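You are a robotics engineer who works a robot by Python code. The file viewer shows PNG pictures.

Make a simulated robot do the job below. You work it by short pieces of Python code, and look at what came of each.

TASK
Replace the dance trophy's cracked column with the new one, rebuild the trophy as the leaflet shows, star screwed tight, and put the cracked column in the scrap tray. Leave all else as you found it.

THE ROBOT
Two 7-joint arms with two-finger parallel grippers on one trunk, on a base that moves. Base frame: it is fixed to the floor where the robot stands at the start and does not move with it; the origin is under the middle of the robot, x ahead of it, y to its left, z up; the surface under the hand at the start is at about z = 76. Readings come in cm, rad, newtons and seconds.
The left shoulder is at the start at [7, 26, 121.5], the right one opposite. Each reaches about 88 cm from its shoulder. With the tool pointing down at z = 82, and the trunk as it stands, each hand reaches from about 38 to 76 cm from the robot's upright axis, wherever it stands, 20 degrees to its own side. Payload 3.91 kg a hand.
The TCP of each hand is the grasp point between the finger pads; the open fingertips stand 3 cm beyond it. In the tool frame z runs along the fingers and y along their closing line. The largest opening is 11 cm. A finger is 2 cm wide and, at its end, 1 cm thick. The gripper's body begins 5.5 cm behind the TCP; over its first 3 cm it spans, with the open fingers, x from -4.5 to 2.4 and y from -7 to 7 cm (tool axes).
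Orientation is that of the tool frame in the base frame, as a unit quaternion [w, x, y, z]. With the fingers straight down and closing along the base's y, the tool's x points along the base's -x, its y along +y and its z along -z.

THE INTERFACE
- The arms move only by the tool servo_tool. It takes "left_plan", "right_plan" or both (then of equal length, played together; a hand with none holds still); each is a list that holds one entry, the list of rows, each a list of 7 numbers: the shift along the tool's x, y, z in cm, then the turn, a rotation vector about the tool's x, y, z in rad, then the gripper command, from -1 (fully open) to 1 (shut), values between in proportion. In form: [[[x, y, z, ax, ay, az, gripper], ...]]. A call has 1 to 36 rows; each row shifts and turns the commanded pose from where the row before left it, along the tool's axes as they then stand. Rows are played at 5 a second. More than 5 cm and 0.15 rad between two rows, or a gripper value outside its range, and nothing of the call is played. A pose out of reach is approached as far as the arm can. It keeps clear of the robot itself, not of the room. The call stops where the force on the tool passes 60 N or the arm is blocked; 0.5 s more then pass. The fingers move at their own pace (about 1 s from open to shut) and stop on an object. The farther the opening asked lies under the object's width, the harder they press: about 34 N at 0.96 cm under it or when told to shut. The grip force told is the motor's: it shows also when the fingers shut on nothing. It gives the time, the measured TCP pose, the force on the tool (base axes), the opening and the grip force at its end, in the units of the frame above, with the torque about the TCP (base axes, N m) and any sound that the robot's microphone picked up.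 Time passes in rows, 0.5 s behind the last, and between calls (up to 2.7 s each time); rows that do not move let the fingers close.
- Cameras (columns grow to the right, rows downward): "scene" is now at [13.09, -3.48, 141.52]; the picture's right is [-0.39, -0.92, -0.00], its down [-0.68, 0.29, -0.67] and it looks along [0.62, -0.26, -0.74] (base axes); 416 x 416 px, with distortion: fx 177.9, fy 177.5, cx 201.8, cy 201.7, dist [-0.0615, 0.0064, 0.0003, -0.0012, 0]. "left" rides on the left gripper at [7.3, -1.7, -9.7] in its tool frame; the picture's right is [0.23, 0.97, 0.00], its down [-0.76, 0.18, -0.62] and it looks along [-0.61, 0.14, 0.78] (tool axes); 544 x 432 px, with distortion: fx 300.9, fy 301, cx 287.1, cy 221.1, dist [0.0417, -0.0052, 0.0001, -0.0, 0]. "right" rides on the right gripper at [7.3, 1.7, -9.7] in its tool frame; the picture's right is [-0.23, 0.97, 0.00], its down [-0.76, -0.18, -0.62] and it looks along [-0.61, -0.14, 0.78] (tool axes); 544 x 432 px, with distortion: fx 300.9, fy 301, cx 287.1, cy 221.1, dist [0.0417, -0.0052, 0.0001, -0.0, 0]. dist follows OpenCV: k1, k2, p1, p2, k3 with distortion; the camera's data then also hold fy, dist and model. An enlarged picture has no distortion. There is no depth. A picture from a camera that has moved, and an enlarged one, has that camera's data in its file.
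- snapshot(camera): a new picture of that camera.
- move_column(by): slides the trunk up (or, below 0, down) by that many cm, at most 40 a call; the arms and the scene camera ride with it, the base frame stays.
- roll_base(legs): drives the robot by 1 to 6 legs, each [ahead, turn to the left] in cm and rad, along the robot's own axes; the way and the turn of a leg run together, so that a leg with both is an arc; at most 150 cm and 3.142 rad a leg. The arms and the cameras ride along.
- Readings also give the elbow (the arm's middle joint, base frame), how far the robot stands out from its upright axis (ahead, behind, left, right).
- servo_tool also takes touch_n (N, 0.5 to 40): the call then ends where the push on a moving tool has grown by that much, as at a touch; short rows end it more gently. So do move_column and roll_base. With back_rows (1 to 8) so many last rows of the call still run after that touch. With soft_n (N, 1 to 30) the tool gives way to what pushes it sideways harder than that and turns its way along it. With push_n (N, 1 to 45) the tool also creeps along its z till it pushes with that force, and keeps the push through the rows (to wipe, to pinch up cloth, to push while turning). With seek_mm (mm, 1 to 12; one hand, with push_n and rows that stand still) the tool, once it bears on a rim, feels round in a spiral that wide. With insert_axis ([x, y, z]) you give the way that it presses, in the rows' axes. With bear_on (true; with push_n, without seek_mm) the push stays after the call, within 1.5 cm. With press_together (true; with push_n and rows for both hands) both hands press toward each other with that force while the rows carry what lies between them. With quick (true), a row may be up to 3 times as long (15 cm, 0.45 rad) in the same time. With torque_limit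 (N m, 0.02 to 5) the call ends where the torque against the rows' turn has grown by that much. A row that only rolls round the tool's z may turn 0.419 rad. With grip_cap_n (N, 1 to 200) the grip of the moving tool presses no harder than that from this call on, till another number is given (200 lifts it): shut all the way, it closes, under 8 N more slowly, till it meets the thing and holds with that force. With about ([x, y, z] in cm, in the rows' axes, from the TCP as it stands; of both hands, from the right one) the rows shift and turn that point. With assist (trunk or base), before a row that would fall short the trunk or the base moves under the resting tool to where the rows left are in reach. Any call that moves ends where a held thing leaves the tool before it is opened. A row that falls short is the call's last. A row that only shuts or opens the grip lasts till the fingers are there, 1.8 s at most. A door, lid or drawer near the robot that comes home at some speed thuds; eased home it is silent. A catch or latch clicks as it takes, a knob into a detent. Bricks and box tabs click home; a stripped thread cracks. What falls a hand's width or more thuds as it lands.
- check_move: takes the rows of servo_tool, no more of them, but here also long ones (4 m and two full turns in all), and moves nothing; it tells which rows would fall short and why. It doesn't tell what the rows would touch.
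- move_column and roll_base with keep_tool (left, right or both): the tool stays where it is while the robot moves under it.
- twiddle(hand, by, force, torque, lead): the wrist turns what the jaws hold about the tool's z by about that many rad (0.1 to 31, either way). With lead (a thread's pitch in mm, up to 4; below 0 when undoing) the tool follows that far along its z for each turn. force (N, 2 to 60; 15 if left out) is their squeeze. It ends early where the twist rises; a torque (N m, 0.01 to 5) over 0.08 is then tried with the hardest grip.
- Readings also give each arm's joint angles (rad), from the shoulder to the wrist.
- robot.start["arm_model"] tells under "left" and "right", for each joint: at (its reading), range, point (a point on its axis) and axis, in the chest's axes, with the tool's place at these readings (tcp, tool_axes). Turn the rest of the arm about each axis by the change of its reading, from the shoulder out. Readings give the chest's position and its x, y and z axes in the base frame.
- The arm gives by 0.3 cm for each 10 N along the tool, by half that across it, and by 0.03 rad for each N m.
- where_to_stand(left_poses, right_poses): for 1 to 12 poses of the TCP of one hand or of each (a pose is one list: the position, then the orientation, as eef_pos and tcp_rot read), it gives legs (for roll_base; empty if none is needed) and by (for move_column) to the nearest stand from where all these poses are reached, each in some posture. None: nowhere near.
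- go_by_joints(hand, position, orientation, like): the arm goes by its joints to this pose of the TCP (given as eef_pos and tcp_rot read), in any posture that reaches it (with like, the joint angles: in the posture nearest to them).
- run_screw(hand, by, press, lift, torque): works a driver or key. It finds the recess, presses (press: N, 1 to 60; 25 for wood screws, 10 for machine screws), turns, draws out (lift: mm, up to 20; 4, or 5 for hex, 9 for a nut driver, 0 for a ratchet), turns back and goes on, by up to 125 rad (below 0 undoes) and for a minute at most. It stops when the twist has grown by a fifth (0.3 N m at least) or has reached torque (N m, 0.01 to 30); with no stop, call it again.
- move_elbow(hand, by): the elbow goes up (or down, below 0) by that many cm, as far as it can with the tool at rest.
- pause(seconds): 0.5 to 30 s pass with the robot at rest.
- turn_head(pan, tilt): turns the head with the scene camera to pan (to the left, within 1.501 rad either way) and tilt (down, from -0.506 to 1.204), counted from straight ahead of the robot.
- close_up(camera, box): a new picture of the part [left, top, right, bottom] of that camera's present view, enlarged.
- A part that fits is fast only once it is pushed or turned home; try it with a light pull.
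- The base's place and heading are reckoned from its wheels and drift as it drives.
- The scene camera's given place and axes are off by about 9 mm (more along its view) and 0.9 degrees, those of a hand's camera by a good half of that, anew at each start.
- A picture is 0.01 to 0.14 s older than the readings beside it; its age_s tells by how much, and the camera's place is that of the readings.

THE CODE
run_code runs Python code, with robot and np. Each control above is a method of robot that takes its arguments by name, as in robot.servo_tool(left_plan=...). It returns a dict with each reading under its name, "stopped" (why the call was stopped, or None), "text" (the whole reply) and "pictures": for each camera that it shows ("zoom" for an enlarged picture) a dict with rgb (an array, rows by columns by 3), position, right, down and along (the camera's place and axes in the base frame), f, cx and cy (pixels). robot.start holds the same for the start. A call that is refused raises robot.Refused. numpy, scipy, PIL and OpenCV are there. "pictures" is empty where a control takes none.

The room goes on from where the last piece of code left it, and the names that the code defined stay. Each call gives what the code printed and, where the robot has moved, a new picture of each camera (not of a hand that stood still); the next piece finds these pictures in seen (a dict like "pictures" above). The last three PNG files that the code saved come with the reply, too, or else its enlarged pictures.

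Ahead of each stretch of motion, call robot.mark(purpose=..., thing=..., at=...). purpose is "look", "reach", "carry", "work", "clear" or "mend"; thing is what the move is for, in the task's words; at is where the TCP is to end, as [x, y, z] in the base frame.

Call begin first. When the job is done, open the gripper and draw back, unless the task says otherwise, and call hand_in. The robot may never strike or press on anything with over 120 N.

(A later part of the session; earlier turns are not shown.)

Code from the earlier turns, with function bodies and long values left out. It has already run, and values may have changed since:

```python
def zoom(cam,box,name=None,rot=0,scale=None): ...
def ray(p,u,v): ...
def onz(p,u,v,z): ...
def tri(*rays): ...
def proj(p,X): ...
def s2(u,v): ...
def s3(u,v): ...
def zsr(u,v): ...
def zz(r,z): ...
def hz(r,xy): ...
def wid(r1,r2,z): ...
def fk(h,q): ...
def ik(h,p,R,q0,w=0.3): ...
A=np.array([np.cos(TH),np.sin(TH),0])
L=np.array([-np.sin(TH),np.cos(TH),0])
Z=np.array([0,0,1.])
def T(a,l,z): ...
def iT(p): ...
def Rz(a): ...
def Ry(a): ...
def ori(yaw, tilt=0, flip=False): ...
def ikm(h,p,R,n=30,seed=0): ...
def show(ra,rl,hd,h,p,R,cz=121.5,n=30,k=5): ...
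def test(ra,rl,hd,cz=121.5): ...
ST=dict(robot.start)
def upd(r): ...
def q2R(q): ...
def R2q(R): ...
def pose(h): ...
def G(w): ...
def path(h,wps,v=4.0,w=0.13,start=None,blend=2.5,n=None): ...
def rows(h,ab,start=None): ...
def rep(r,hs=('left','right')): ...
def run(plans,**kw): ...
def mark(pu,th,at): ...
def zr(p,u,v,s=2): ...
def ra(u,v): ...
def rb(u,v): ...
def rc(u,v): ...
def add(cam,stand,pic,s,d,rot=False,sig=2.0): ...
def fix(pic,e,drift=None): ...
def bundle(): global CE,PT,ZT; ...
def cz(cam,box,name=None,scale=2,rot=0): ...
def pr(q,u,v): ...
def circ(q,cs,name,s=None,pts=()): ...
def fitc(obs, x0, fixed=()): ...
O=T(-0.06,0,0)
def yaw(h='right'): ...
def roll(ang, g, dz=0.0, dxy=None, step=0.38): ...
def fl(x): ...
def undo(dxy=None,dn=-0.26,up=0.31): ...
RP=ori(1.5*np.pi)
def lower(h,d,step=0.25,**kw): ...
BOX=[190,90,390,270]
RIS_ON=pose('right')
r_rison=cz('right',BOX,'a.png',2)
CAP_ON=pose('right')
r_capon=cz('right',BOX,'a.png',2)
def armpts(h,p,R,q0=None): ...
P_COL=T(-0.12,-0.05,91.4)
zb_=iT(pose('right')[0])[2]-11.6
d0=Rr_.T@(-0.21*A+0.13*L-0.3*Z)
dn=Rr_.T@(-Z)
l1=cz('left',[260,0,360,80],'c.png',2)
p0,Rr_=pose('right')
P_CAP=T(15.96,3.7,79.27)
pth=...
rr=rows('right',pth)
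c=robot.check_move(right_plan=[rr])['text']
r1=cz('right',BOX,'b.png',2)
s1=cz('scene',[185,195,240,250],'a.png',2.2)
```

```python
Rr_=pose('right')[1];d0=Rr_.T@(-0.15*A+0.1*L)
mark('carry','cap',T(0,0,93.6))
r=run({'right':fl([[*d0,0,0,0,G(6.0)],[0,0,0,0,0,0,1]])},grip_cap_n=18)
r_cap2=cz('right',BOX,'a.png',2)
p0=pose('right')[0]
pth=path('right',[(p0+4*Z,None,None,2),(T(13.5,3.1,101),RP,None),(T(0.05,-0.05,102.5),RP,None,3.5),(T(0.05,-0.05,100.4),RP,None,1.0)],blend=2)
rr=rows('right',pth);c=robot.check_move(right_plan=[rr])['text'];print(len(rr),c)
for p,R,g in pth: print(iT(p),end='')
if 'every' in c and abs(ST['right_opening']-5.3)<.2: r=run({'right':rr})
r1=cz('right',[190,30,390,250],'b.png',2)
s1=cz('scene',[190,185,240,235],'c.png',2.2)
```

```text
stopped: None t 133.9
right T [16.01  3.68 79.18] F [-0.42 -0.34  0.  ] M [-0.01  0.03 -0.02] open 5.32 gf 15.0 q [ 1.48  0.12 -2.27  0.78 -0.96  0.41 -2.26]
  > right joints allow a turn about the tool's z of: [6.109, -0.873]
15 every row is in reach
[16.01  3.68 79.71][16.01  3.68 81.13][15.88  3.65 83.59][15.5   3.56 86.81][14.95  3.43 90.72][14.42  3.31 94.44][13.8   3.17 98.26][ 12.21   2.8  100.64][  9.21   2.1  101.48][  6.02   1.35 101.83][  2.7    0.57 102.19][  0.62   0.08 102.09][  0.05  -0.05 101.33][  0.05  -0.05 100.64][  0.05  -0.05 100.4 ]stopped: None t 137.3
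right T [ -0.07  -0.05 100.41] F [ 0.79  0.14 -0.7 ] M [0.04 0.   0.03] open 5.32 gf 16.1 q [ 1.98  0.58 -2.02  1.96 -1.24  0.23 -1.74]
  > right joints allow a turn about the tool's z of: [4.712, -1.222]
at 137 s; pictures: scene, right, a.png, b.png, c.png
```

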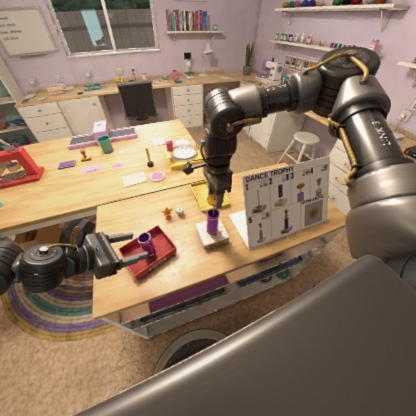

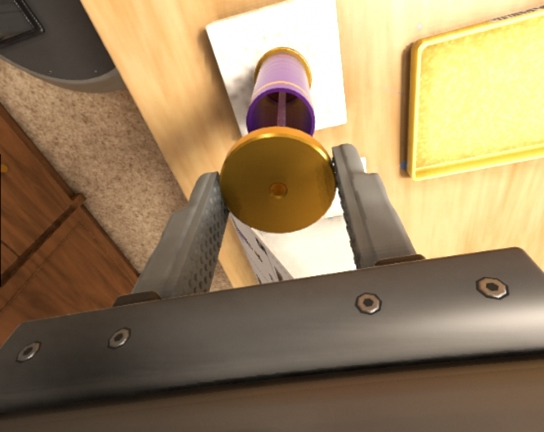

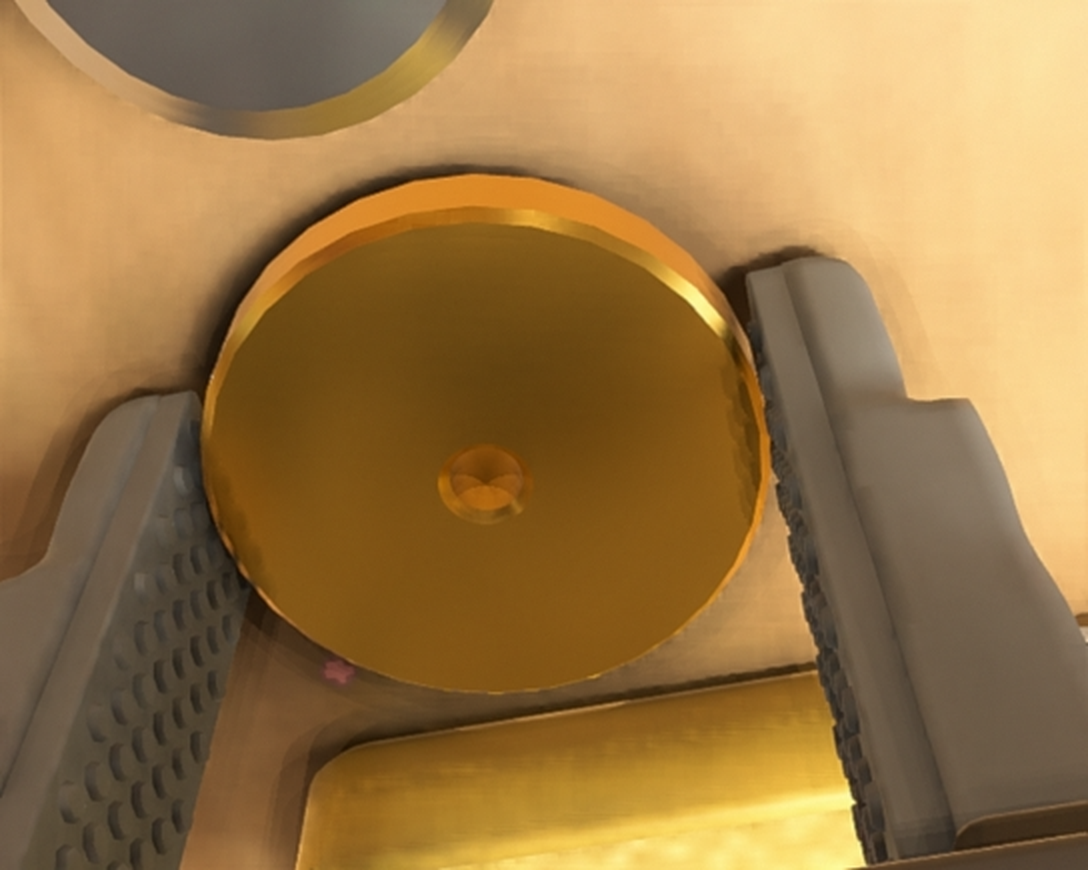

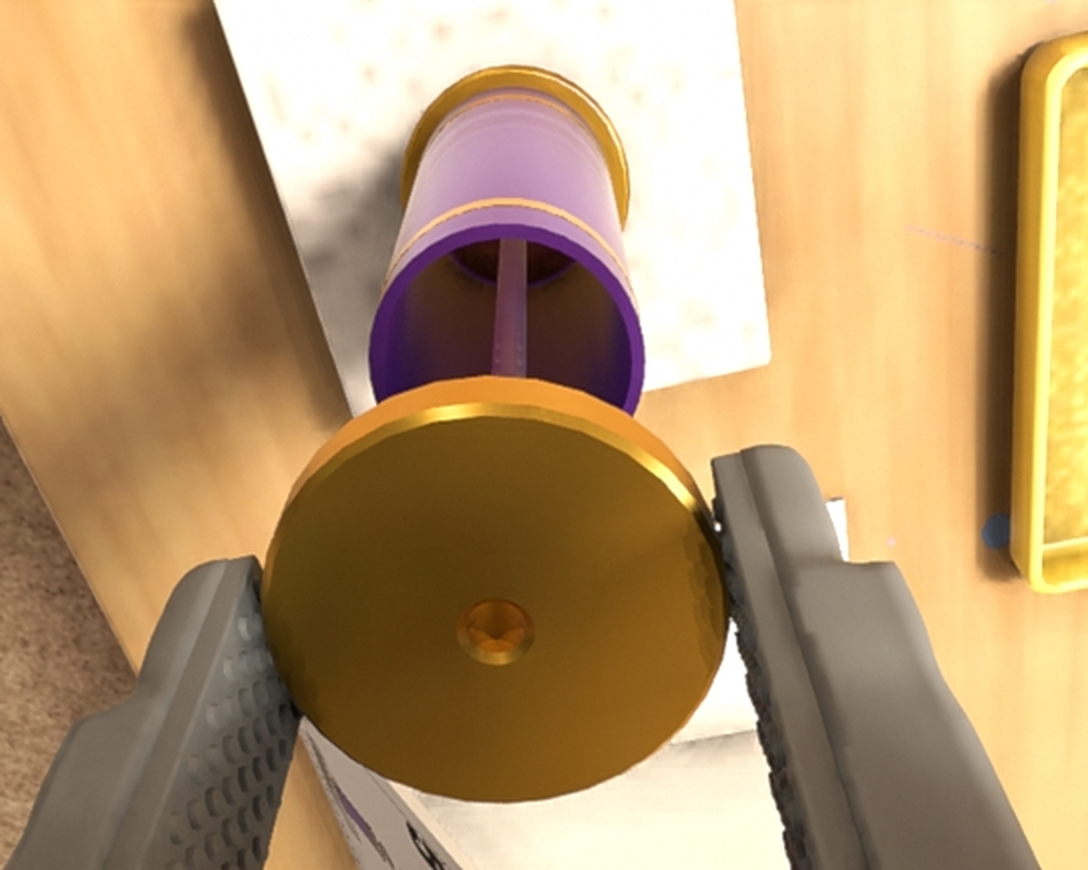

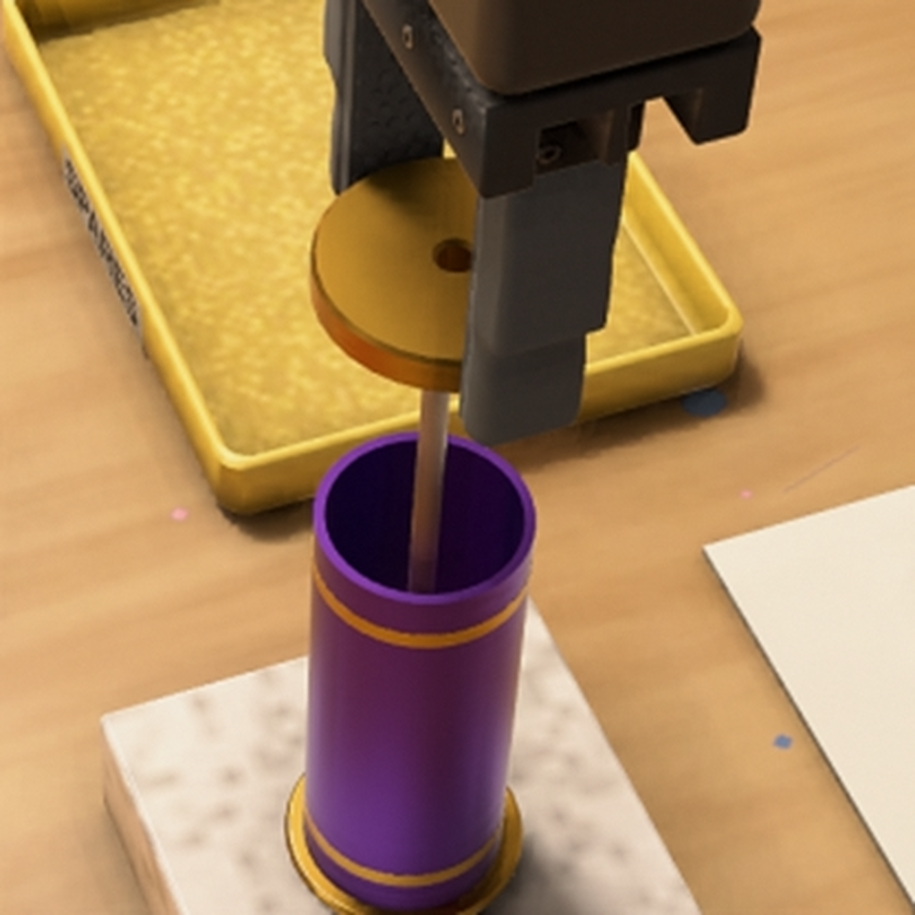

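```python
zc_=iT(pose('right')[0])[2]-2.05
print('R capcirc',fitc([(r1,[(264,610),(290,515),(380,430),(490,404),(600,428),(700,515),(728,610),(700,705),(620,775),(500,802),(380,773),(300,700)])],[0,0,zc_,2.65],fixed=(3,)))
print('R hole',iT(zz(pr(r1,496,632),zc_)))
print('R coltop',fitc([(r1,[(370,355),(385,293),(435,243),(508,224),(580,243),(630,297),(645,360),(636,410)])],[0,0,90.75,2.3],fixed=(3,)))
print('R coltop',fitc([(r1,[(370,355),(385,293),(435,243),(508,224),(580,243),(630,297),(645,360),(636,410)])],[0,0,90.75,2.3],fixed=(2,)))
print('R collar',fitc([(r1,[(401,185),(415,125),(460,79),(515,65),(570,80),(615,125),(630,185)])],[0,0,79.7,2.7],fixed=(2,)))
print('R rod',iT(zz(pr(r1,509,372),91)),iT(zz(pr(r1,512,245),82.5)))
print('S hole',iT(zz(pr(s1,454,256),zc_)),'rod',iT(hz(pr(s1,434,395),O[:2])),iT(hz(pr(s1,423,585),O[:2])))
print('S coltop',fitc([(s1,[(314,515),(345,457),(420,432),(500,455),(536,520),(505,580),(425,603),(345,575)])],[0,0,90.75,2.3],fixed=(2,)))
print('ref: hole',iT(zz(pr(r_capon,486,487),iT(CAP_ON[0])[2]-2.05)),'rodtip',iT(zz(pr(r_capon,467,841),96.15)))
```

```text
R capcirc (array([ 0.04,  0.07, 98.33,  2.65]), 0.017765633408828613)
R hole [ 0.01  0.03 98.36]
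R coltop (array([ 0.05,  0.09, 90.32,  2.3 ]), 0.010148331584485875)
R coltop (array([ 0.09,  0.24, 90.75,  2.25]), 0.009925679326712289)
R collar (array([ 0.12,  0.23, 79.7 ,  2.7 ]), 0.012950242880749476)
R rod [ 0.13  0.27 91.  ] [-0.02 -0.09 82.5 ]
S hole [-0.12 -0.23 98.36] rod [-0.04 -0.08 94.48] [-0.07 -0.14 88.58]
S coltop (array([ 0.01, -0.12, 90.75,  2.24]), 0.016997452954231208)
ref: hole [ 0.   -0.   91.53] rodtip [-0.04 -0.01 96.15]
at 137 s; pictures: none, as the robot has not moved
```

```python
Rr_=pose('right')[1]
d0=Rr_.T@(0.08*A+0.125*L-0.25*Z);dn=Rr_.T@(-Z)
st=[0.25,0.25,0.25,0.3,0.4,0.5,0.5,0.5,0.5,0.5,0.5,0.5,0.4,0.3,0.25,0.25,0.2,0.2,0.2,0.2,0.2]
print(sum(st)+.25)
r=run({'right':fl([[*d0,0,0,0,1]]+[[*(dn*s),0,0,0,1] for s in st])},touch_n=4)
r1=cz('right',BOX,'b.png',2)
s1=cz('scene',[190,185,240,235],'c.png',2.2)
```

```text
7.4
stopped: stopped in row 21 (right hand): the force on the tool changed by as much as was asked; the commanded pose now lies on the row's line, as far along as the tool got t 142.0
right T [ 0.08  0.06 93.61] F [-0.61 -0.39  0.2 ] M [-0.04 -0.02  0.02] open 5.32 gf 15.6 q [ 1.83  0.56 -2.05  1.92 -1.18  0.09 -1.76]
  > right joints allow a turn about the tool's z of: [4.712, -1.222]
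  > stopped in row 21 (right hand): the force on the tool changed by as much as was asked; the commanded pose now lies on the row's line, as far along as the tool got
at 142 s; pictures: scene, right, b.png, c.png
```

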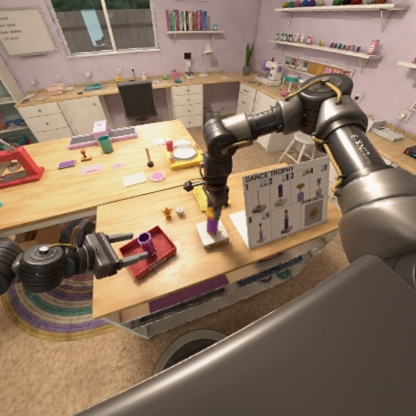

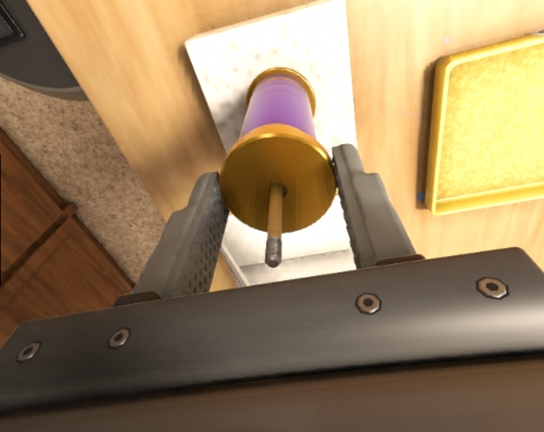

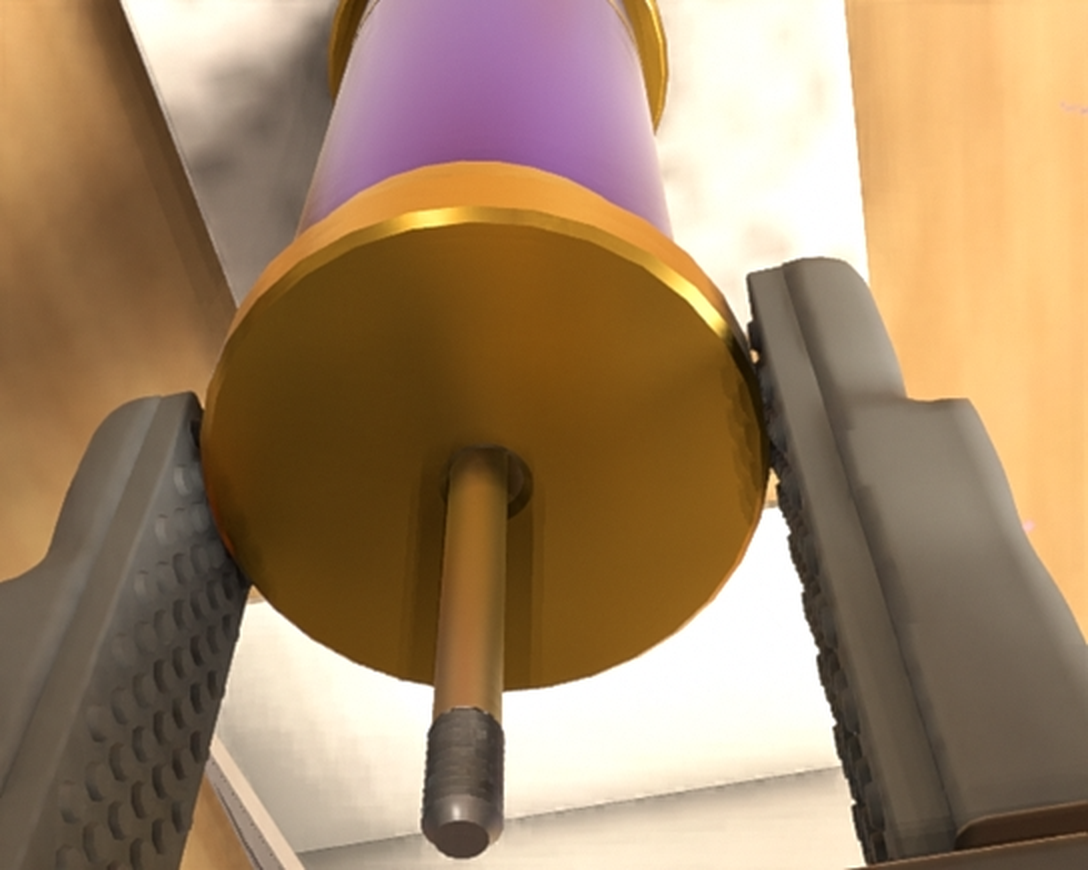

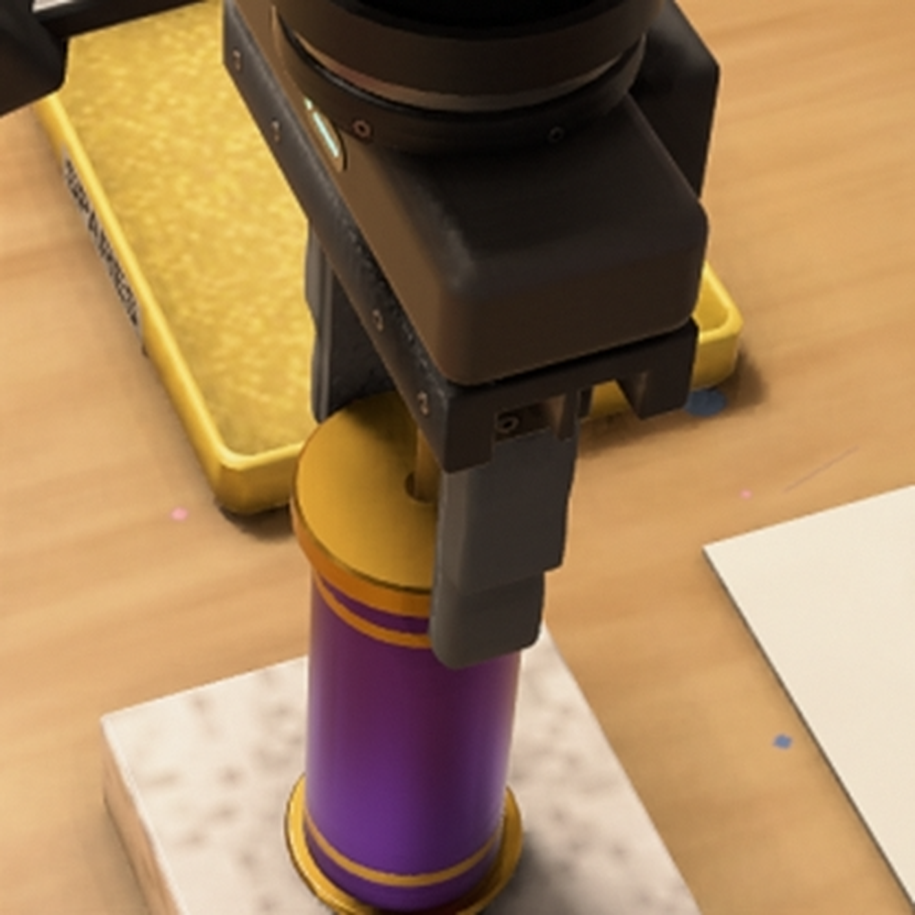

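```python
p0=pose('right')[0]
mark('clear','cap',p0+8*Z)
r=run({'right':[[0,0,0,0,0,0,G(6.6)]]})
P_RIS=T(15.95,9.22,79.68)
mark('reach','riser',P_RIS)
pth=path('right',[(p0+8*Z,None,None,3),(T(14,8,97),RP,G(5.2)),(P_RIS+6*Z,RP,None,3.5),(P_RIS,RP,None,1.8)],blend=2)
rr=rows('right',pth);c=robot.check_move(right_plan=[rr])['text'];print(len(rr),c)
for p,R,g in pth: print(iT(p),end='')
if 'every' in c: r=run({'right':rr})
r1=cz('right',BOX,'b.png',2)
```

```text
stopped: None t 142.7
right T [ 0.1   0.07 93.59] F [-0.15  0.48  0.2 ] M [-0.    0.01  0.  ] open 6.58 gf 0.0 q [ 1.83  0.56 -2.05  1.92 -1.18  0.09 -1.76]
  > right joints allow a turn about the tool's z of: [4.712, -1.222]
16 every row is in reach
[ 0.1   0.07 94.37][ 0.09  0.06 96.49][ 0.13  0.09 99.26][  1.33   0.77 100.75][  4.14   2.38 100.27][ 7.29  4.17 99.22][10.44  5.97 98.18][13.17  7.53 96.59][14.54  8.33 93.87][15.09  8.68 90.66][15.61  9.01 87.54][15.91  9.19 84.94][15.95  9.22 83.04][15.95  9.22 81.34][15.95  9.22 80.11][15.95  9.22 79.68]stopped: None t 146.3
right T [15.77  9.35 79.72] F [-0.09  0.29 -1.  ] M [ 0.03 -0.03  0.  ] open 5.24 gf 0.0 q [ 1.47 -0.01 -2.28  0.69 -1.    0.45 -2.22]
  > right joints allow a turn about the tool's z of: [5.76, -1.047]
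at 146 s; pictures: scene, right, b.png
```

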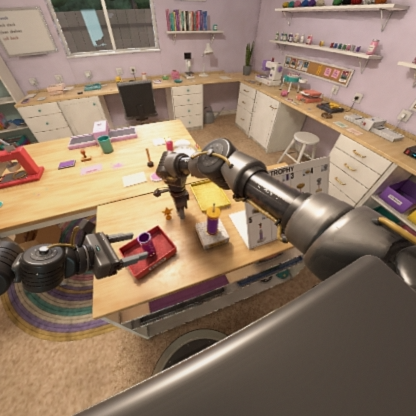

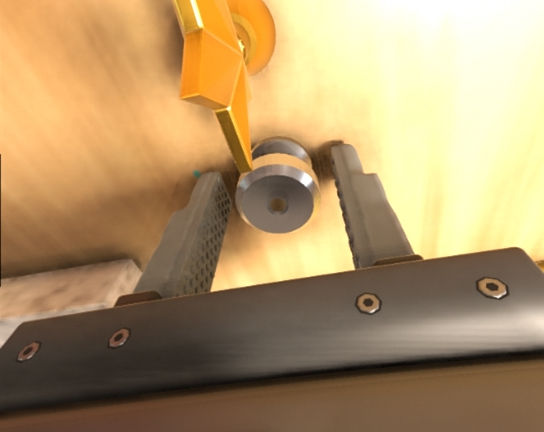

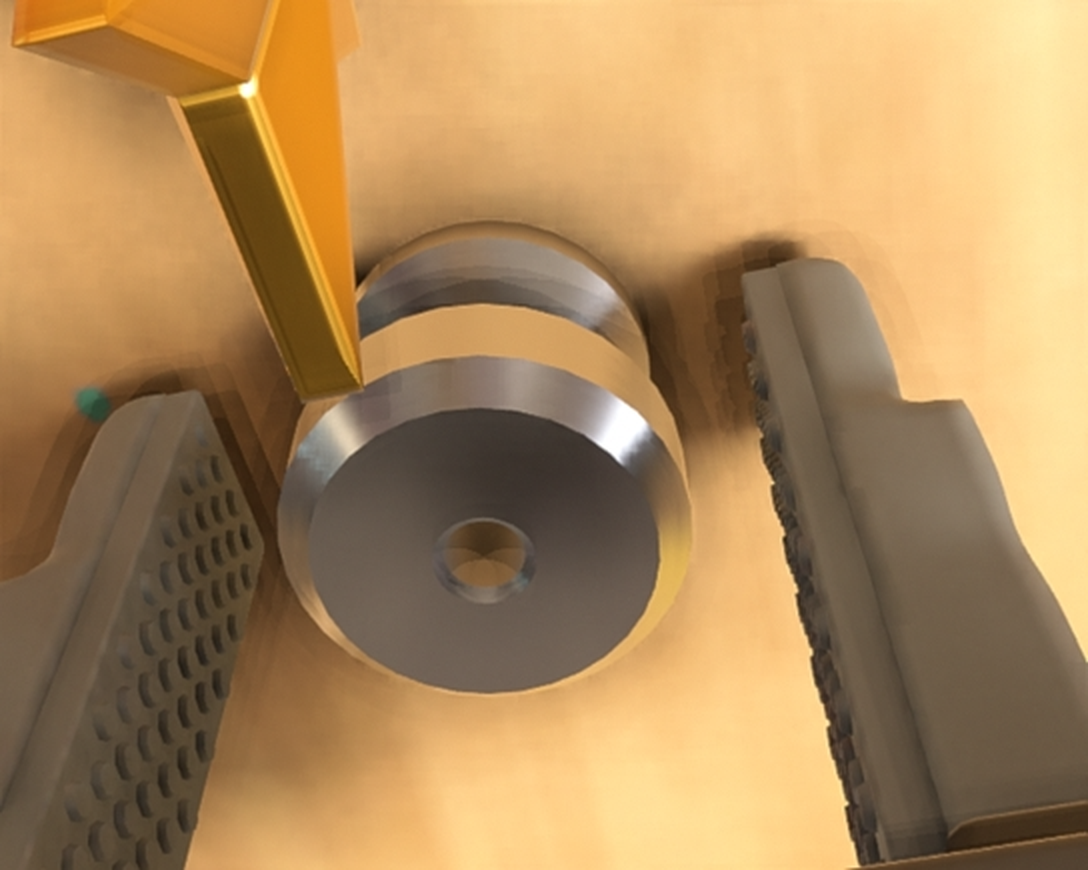

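```python
mark('carry','riser',T(0,0,95.55))
r=run({'right':[[0,0,0,0,0,0,1]]})
r_ris2=cz('right',BOX,'a.png',2)
st0=(T(15.9,9.26,79.7),pose('right')[1]);p0=st0[0]
pth=path('right',[(p0+5*Z,None,None,2.2),(T(13.5,7.8,101.5),RP,None),(T(0.03,0.0,103),RP,None,3.5),(T(0.03,0.0,100.8),RP,None,1.0)],blend=2,start=st0)
rr=rows('right',pth,st0);c=robot.check_move(right_plan=[rr])['text'];print(len(rr),c)
if 'every' in c and abs(ST['right_opening']-3.5)<.2: r=run({'right':rr})
r1=cz('right',[190,30,390,250],'b.png',2)
s1=cz('scene',[190,185,240,235],'c.png',2.2)
```

```text
stopped: None t 147.9
right T [15.81  9.34 79.75] F [-0.85  0.05 -0.3 ] M [-0.01  0.04 -0.01] open 3.51 gf 15.8 q [ 1.47 -0.01 -2.28  0.69 -1.    0.45 -2.22]
  > right joints allow a turn about the tool's z of: [5.76, -1.047]
16 every row is in reach
stopped: None t 151.5
right T [ -0.    -0.11 100.65] F [-0.51 -0.05  0.8 ] M [ 0.    0.   -0.01] open 3.51 gf 15.7 q [ 2.    0.58 -2.04  1.96 -1.22  0.25 -1.75]
  > right joints allow a turn about the tool's z of: [4.712, -1.222]
at 152 s; pictures: scene, right, a.png, b.png, c.png
```

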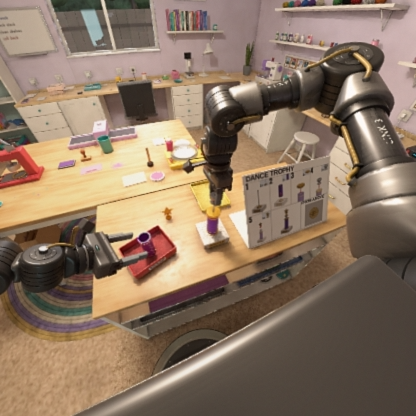

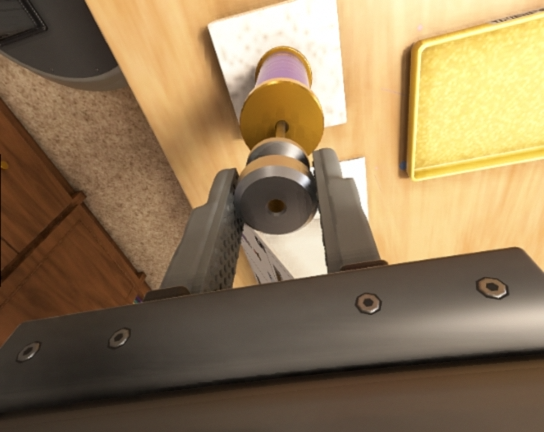

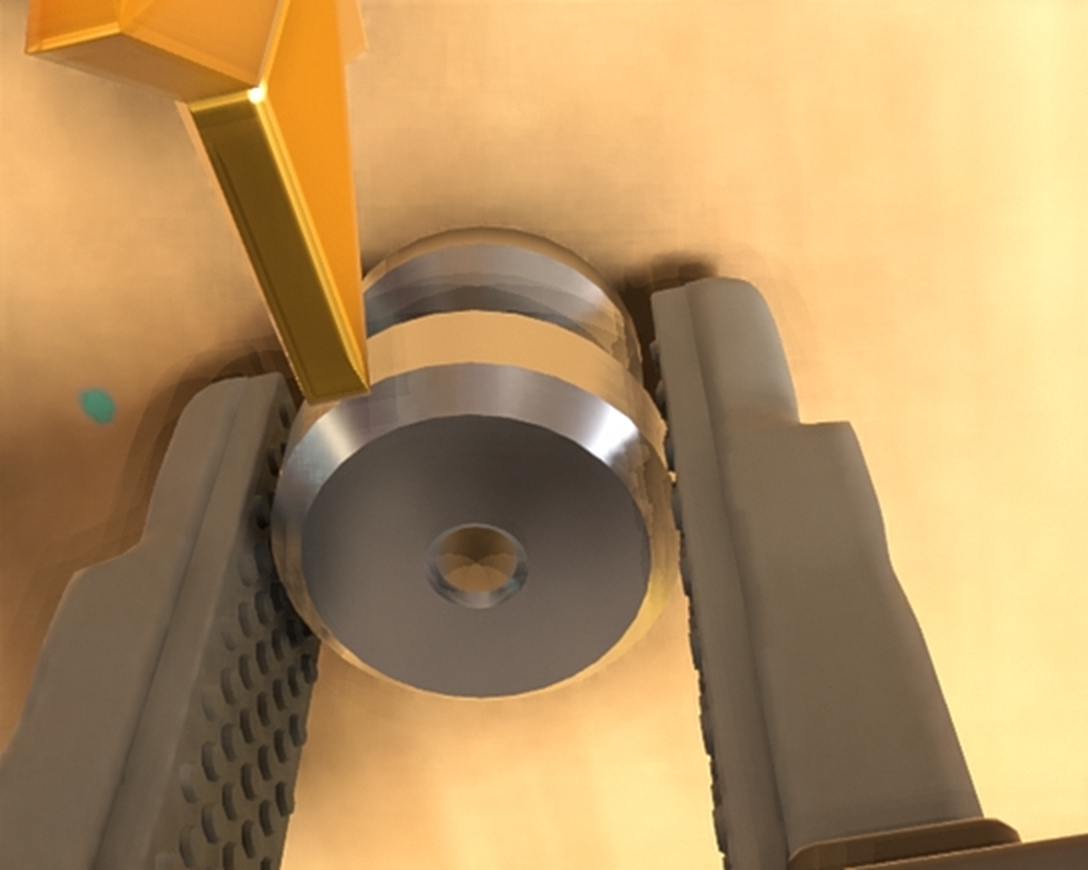

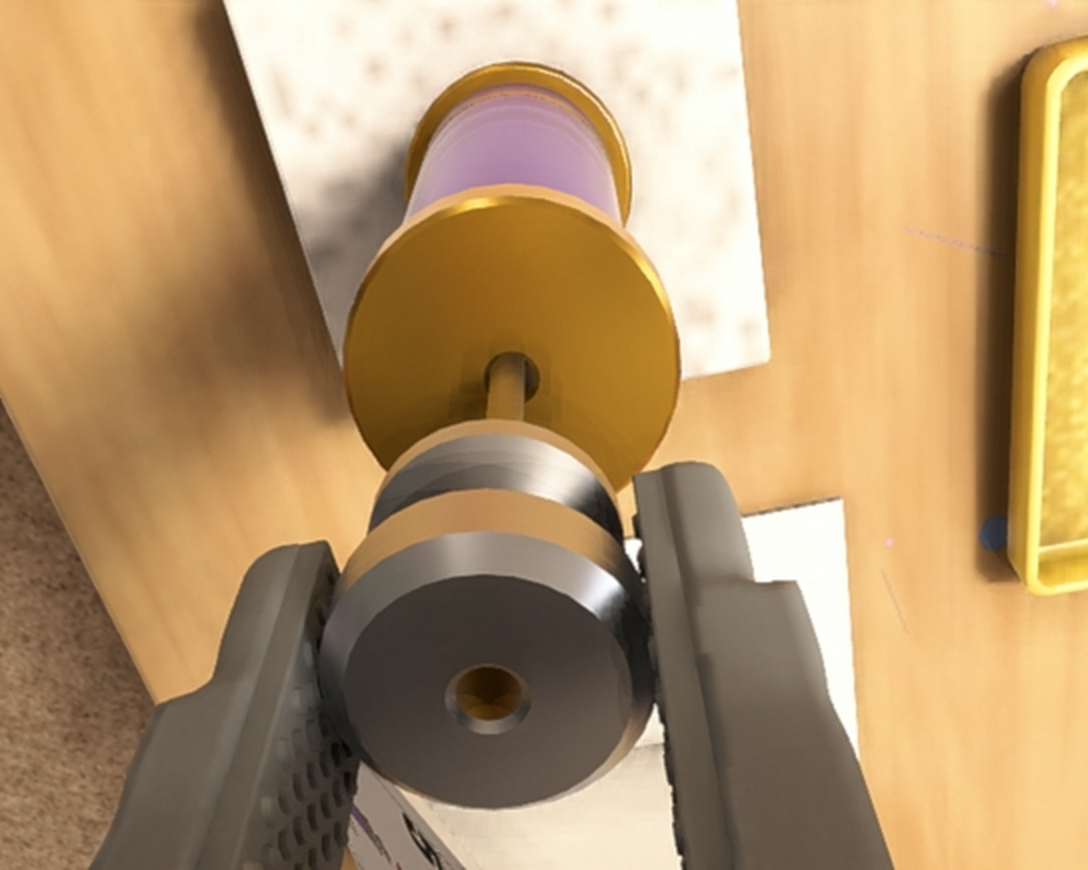

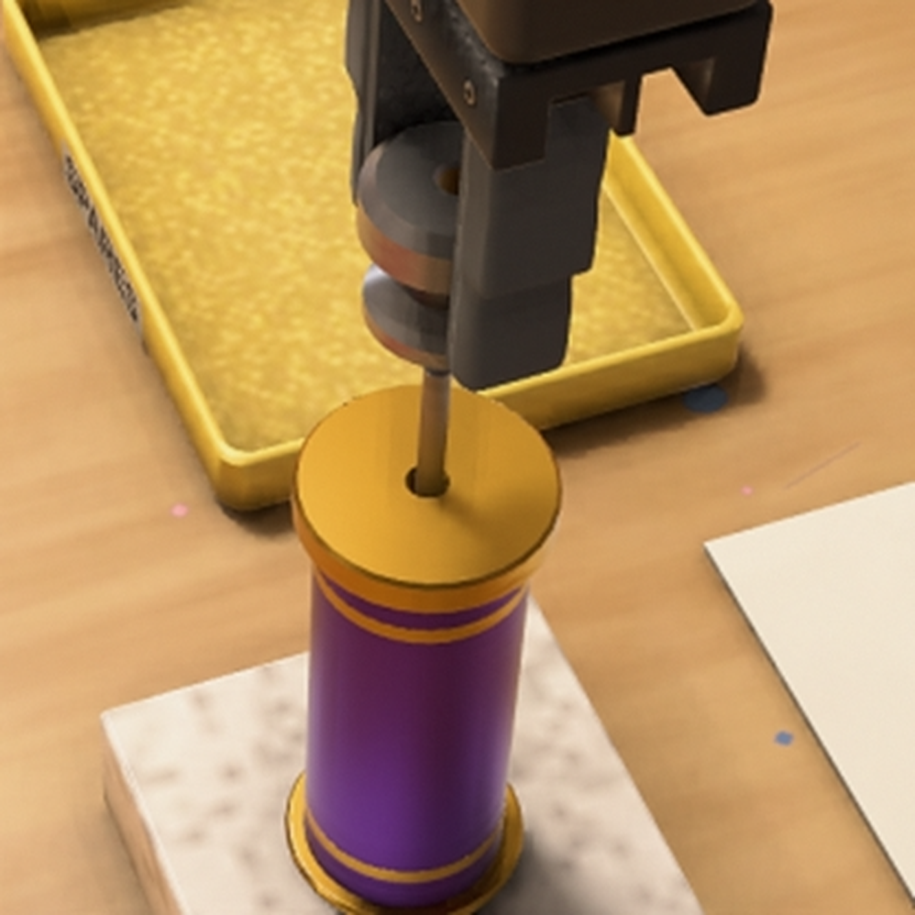

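```python
zt_=iT(pose('right')[0])[2]
h1=iT(zz(pr(r1,488,699),zt_-0.75));c1=iT(zz(pr(r1,512,378),91.55));rd=iT(zz(pr(r1,506,415),92.6))
print(h1,c1,rd)
print('riser top',fitc([(r1,[(349,690),(375,618),(430,582),(487,575),(550,585),(605,625),(630,692),(605,765),(545,800),(487,808),(410,790),(365,748)])],[0,0,zt_-.7,1.45],fixed=(2,)))
print('cap',fitc([(r1,[(343,368),(370,270),(435,212),(510,195),(590,214),(655,275),(681,370),(660,450),(365,440)])],[0,0,91.5,2.65],fixed=(2,)))
print('ref',iT(zz(pr(r_rison,475,560),iT(RIS_ON[0])[2]-0.75)),iT(zz(pr(r_rison,467,650),96.15)))
print('S',iT(zz(pr(s1,455,180),zt_-.75)),iT(zz(pr(s1,427,482),91.55)),iT(hz(pr(s1,437,375),O[:2])))
```

```text
[-0.1  -0.26 99.9 ] [ 0.07  0.06 91.55] [-0.04 -0.1  92.6 ]
riser top (array([-0.08, -0.25, 99.95,  1.54]), 0.018580261485047045)
cap (array([ 0.08,  0.06, 91.5 ,  2.71]), 0.015028702899283937)
ref [-0.12 -0.01 94.77] [-0.13  0.09 96.15]
S [ 0.15 -0.28 99.9 ] [ 0.09 -0.14 91.55] [-0.06 -0.11 94.9 ]
at 152 s; pictures: none, as the robot has not moved
```

```python
def rel(q,u,v,dz):
    # horizontal place relative to the camera, for a point dz below it
    o,d=pr(q,u,v);X=d*(-dz/d[2]);return np.array([X@A,X@L])
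def camz(q): return q['position'][2]
for n,q,p in (('rison',r_rison,RIS_ON[0]),('capon',r_capon,CAP_ON[0]),('now',r1,pose('right')[0])): print(n,iT(q['position']),iT(p),iT(q['position'])-iT(p),q['along']@np.c_[A,L,Z]*100)
H0=9.95
print('riser now',rel(r1,488,699,H0+.7),'ris2',rel(r_ris2,477,566,H0+.7),'ref',rel(r_rison,475,560,H0+.7))
print('ref: rod tip',rel(r_rison,467,650,H0+95.52-96.15))
# the same cap and base features in both pictures
print('ref cap',fitc([(r_rison,[(223,330),(240,240),(330,140),(400,112),(475,103),(560,115),(650,165),(715,250)])],[0,0,91.5,2.7],fixed=(2,)))
print('ref base corner',iT(zz(pr(r_rison,850,255),79.45)),'now',iT(zz(pr(r1,770,360),79.45)))
print('ref riser top',fitc([(r_rison,[(299,550),(330,462),(400,418),(472,408),(550,421),(620,470),(648,552),(615,640),(550,682),(475,692),(380,670),(325,620)])],[0,0,iT(RIS_ON[0])[2]-.7,1.45],fixed=(2,)))
```

```text
rison [  1.99   7.17 105.26] [ 0.03 -0.12 95.52] [1.96 7.29 9.74] [-13.64 -60.48 -78.47]
capon [  2.13   7.33 103.42] [ 0.05  0.18 93.58] [2.08 7.16 9.84] [-13.97 -60.49 -78.4 ]
now [  2.15   6.99 110.49] [ -0.    -0.11 100.65] [2.15 7.1  9.84] [-14.46 -60.16 -78.56]
riser now [-2.26 -7.29] ris2 [-2.22 -7.46] ref [-2.15 -7.29]
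ref: rod tip [-2.16 -7.24]
ref cap (array([-0.11,  0.24, 91.5 ,  2.65]), 0.009224669776148959)
ref base corner [ 5.33 -5.3  79.45] now [ 5.39 -5.4  79.45]
ref riser top (array([-0.12,  0.02, 94.82,  1.53]), 0.013151070259359354)
at 152 s; pictures: none, as the robot has not moved
```

```python
Rr_=pose('right')[1]
d0=Rr_.T@(0.11*A+0.13*L-0.25*Z);dn=Rr_.T@(-Z)
st=[0.25,0.25,0.25,0.3,0.4,0.5,0.5,0.5,0.5,0.5,0.4,0.3,0.25,0.2,0.2,0.2]
print(sum(st)+.25)
r=run({'right':fl([[*d0,0,0,0,1]]+[[*(dn*s),0,0,0,1] for s in st])},touch_n=4)
r1=cz('right',BOX,'b.png',2)
s1=cz('scene',[190,185,240,235],'c.png',2.2)
```

```text
5.75
stopped: stopped in row 6 (right hand): the force on the tool changed by as much as was asked; the commanded pose now lies on the row's line, as far along as the tool got t 153.2
right T [-0.02 -0.03 99.96] F [-0.04  0.82 -0.6 ] M [-0.02 -0.02  0.01] open 3.51 gf 15.8 q [ 1.98  0.58 -2.04  1.96 -1.22  0.23 -1.75]
  > right joints allow a turn about the tool's z of: [4.712, -1.222]
  > stopped in row 6 (right hand): the force on the tool changed by as much as was asked; the commanded pose now lies on the row's line, as far along as the tool got
at 153 s; pictures: scene, right, b.png, c.png
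```

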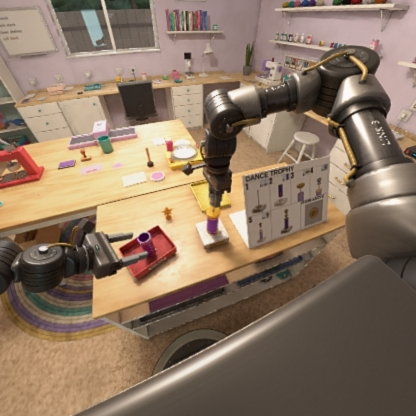

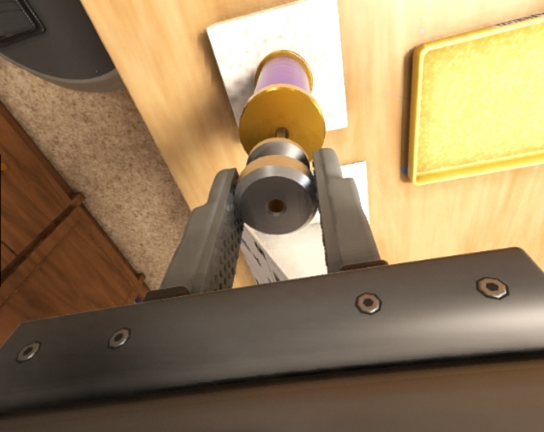

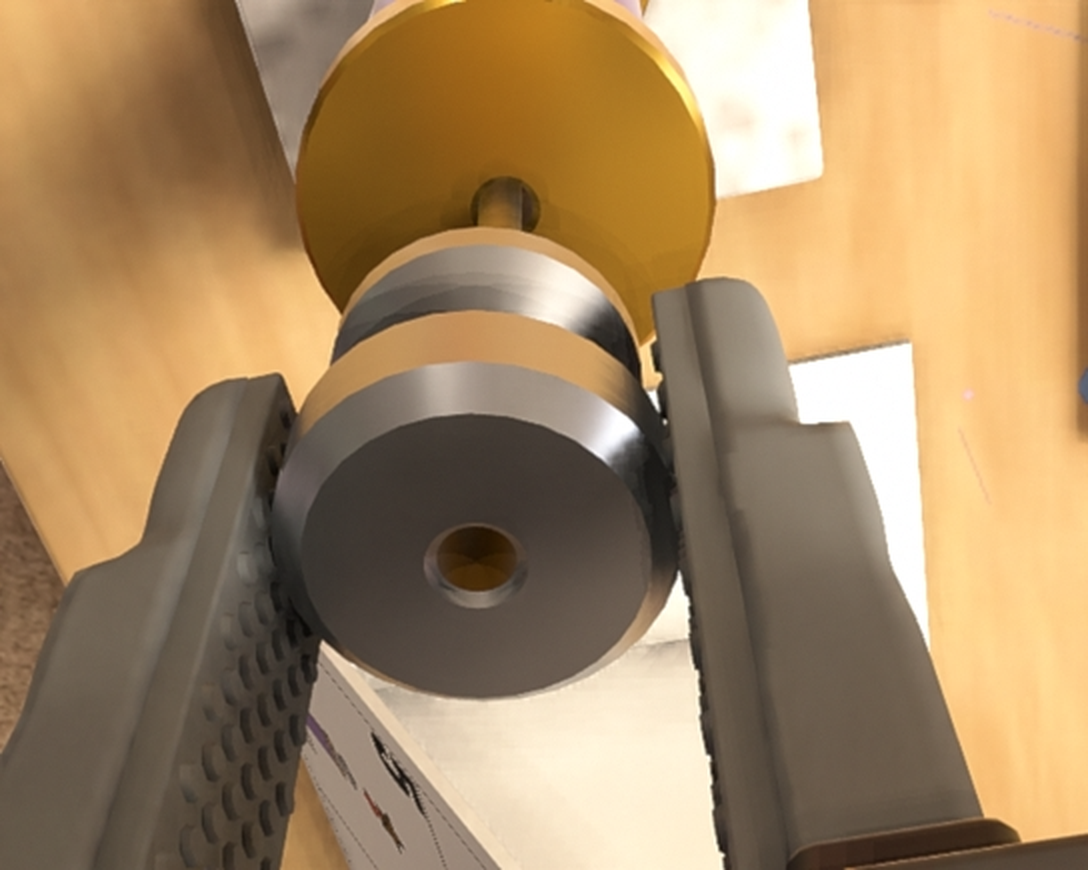

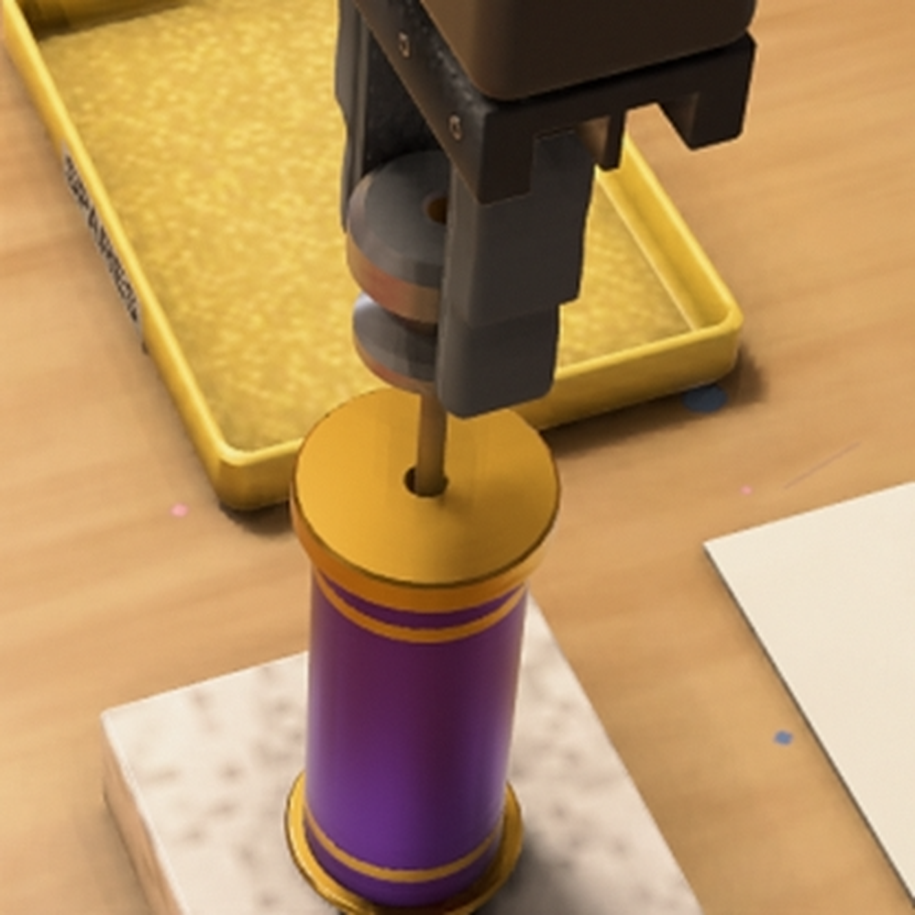

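```python
zt_=iT(pose('right')[0])[2]
print(iT(r1['position']),r1['along']@np.c_[A,L,Z]*100, pose('right')[1][:,2]@np.c_[A,L,Z]*57.3)
print('hole',iT(zz(pr(r1,477,565),zt_-.7)),'caphole',iT(zz(pr(r1,506,208),91.55)))
for z in (91.6,92,92.4): print('rod',iT(zz(pr(r1,501,222),z)))
fl_=[(333,360),(345,308),(380,265),(430,236),(485,227),(540,237),(590,268),(625,315),(639,365)]
print('flange',fitc([(r1,fl_)],[0,0,zt_-3.85,1.55],fixed=(2,)))
print('ref flange',fitc([(r_rison,[(328,350),(345,305),(380,268),(430,245),(480,239),(540,250),(590,283),(625,325),(636,365)])],[0,0,iT(RIS_ON[0])[2]-3.6,1.55],fixed=(2,)))
f2_=cz('right',[250,115,310,175],'a.png',2)
f3_=cz('scene',[200,195,230,225],'b.png',2)
print(robot.snapshot(camera='left')['text'])
```

```text
[  2.04   7.32 109.85] [-14.42 -60.03 -78.67] [ -0.14   0.39 -57.3 ]
hole [-0.19  0.09 99.26] caphole [-0.05  0.24 91.55]
rod [-0.15  0.09 91.6 ]
rod [-0.1   0.24 92.  ]
rod [-0.05  0.4  92.4 ]
flange (array([-0.16,  0.3 , 96.11,  1.6 ]), 0.007883850161041513)
ref flange (array([-0.11,  0.14, 91.92,  1.6 ]), 0.00942259805336437)
taken
at 153 s; pictures: a.png, b.png
```

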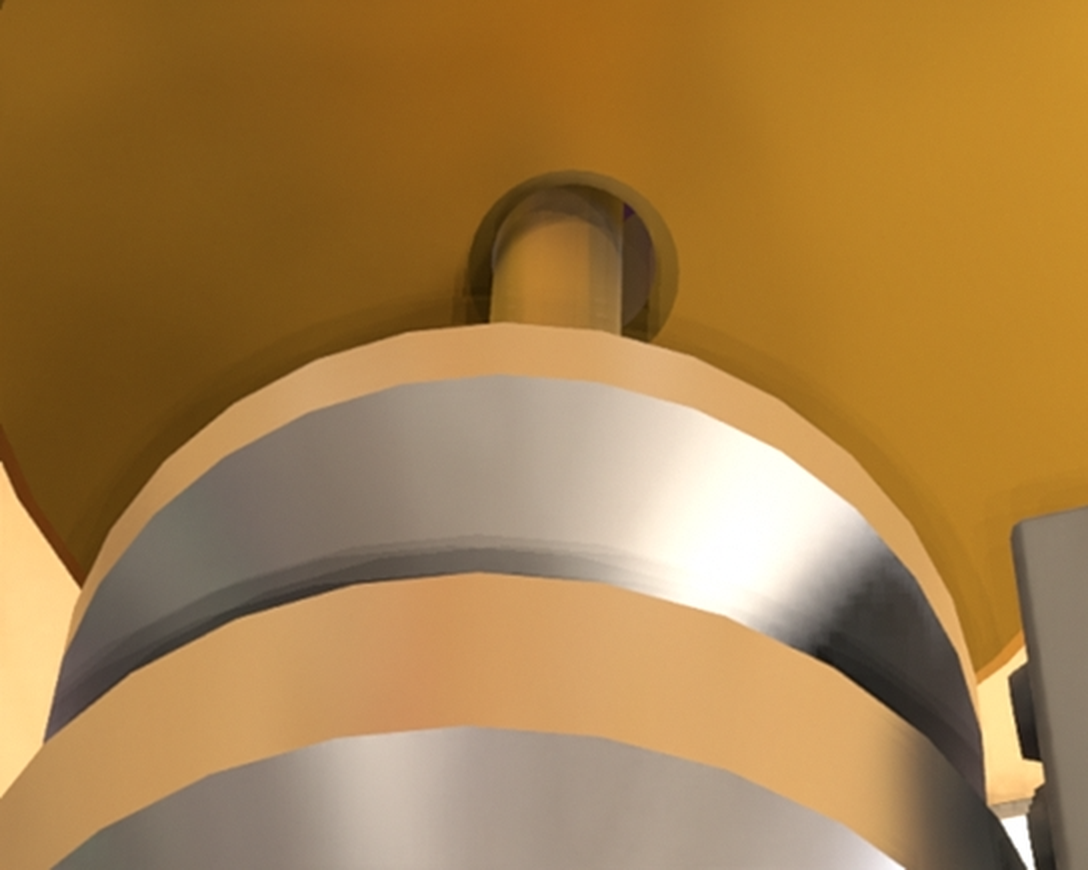

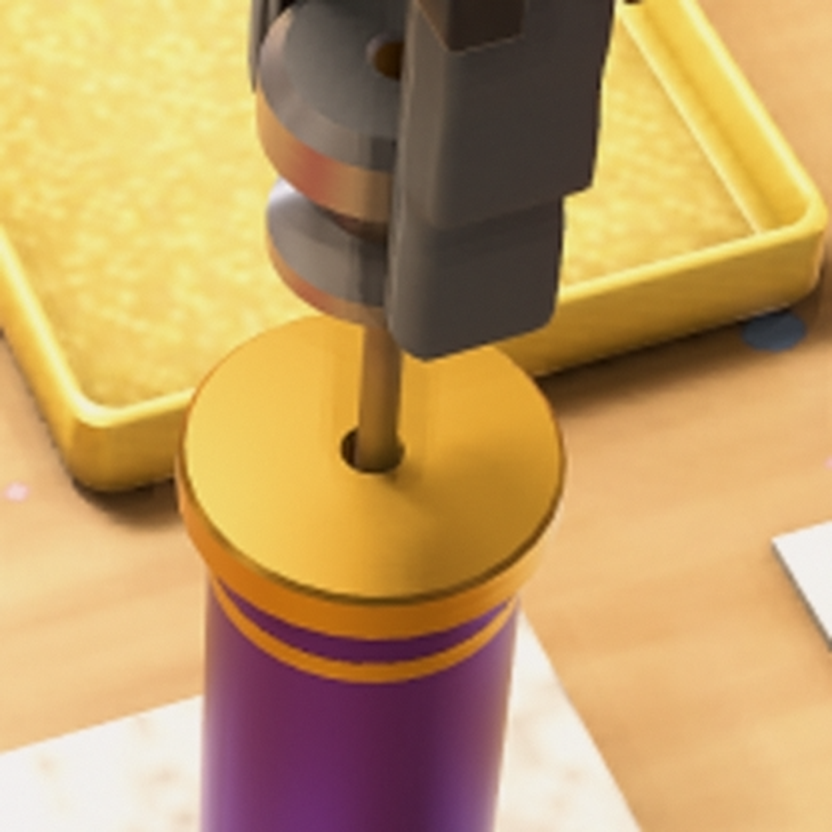

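```python
vd=T(0,0,0)-np.r_[f3_['position'][:2],0];vd/=np.linalg.norm(vd);side=np.cross(vd,Z)
print('view dir',vd@A,vd@L)
def lat(q,u,v):
    o,d=pr(q,u,v);t=((O-o)@vd)/(d@vd);X=o+t*d;return np.array([(X-O)@side,X[2]])
print('rod',lat(f3_,381,365),lat(f3_,378,450),'edges',lat(f3_,362,365),lat(f3_,401,365))
print('flange left',lat(f3_,266,228),'band left',lat(f3_,257,100),'cap',lat(f3_,178,460),lat(f3_,566,460),'caphole',lat(f3_,373,450))
for z in (96.0,96.1,96.2): print(fitc([(f3_,[(266,235),(275,272),(300,300),(335,318),(380,326)])],[0,0,z,1.6],fixed=(2,3)))
```

```text
view dir 0.8973056363792599 -0.4414097811807202
rod [ 0.12 93.5 ] [ 0.17 91.72] edges [-0.13 93.47] [ 0.39 93.53]
flange left [-1.52 96.05] band left [-1.71 98.44] cap [-2.6  91.17] [ 2.76 91.81] caphole [ 0.1  91.71]
(array([ 0.01, -0.07, 96.  ,  1.6 ]), 0.016612268510340034)
(array([-0.07, -0.04, 96.1 ,  1.6 ]), 0.017031224963654147)
(array([-0.15,  0.  , 96.2 ,  1.6 ]), 0.017447984888772715)
at 153 s; pictures: none, as the robot has not moved
```

```python
Rr_=pose('right')[1]
d0=Rr_.T@(0.04*A-0.10*L);dn=Rr_.T@(-Z)
st=[0.15,0.2,0.25,0.3,0.4,0.5,0.5,0.5,0.5,0.5,0.3,0.25,0.2,0.2,0.2]
print(sum(st))
r=run({'right':fl([[*d0,0,0,0,1]]+[[*(dn*s),0,0,0,1] for s in st])},touch_n=7)
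r1=cz('right',BOX,'b.png',2)
s1=cz('scene',[190,185,240,235],'c.png',2.2)
```

```text
4.95
stopped: stopped in row 16 (right hand): the force on the tool changed by as much as was asked; the commanded pose now lies on the row's line, as far along as the tool got t 157.0
right T [ 0.16 -0.1  95.56] F [-1.55 -0.05  0.  ] M [-0.01  0.03  0.  ] open 3.51 gf 15.9 q [ 1.89  0.57 -2.06  1.93 -1.18  0.14 -1.77]
  > right joints allow a turn about the tool's z of: [4.712, -1.222]
  > stopped in row 16 (right hand): the force on the tool changed by as much as was asked; the commanded pose now lies on the row's line, as far along as the tool got
at 157 s; pictures: scene, right, b.png, c.png
```

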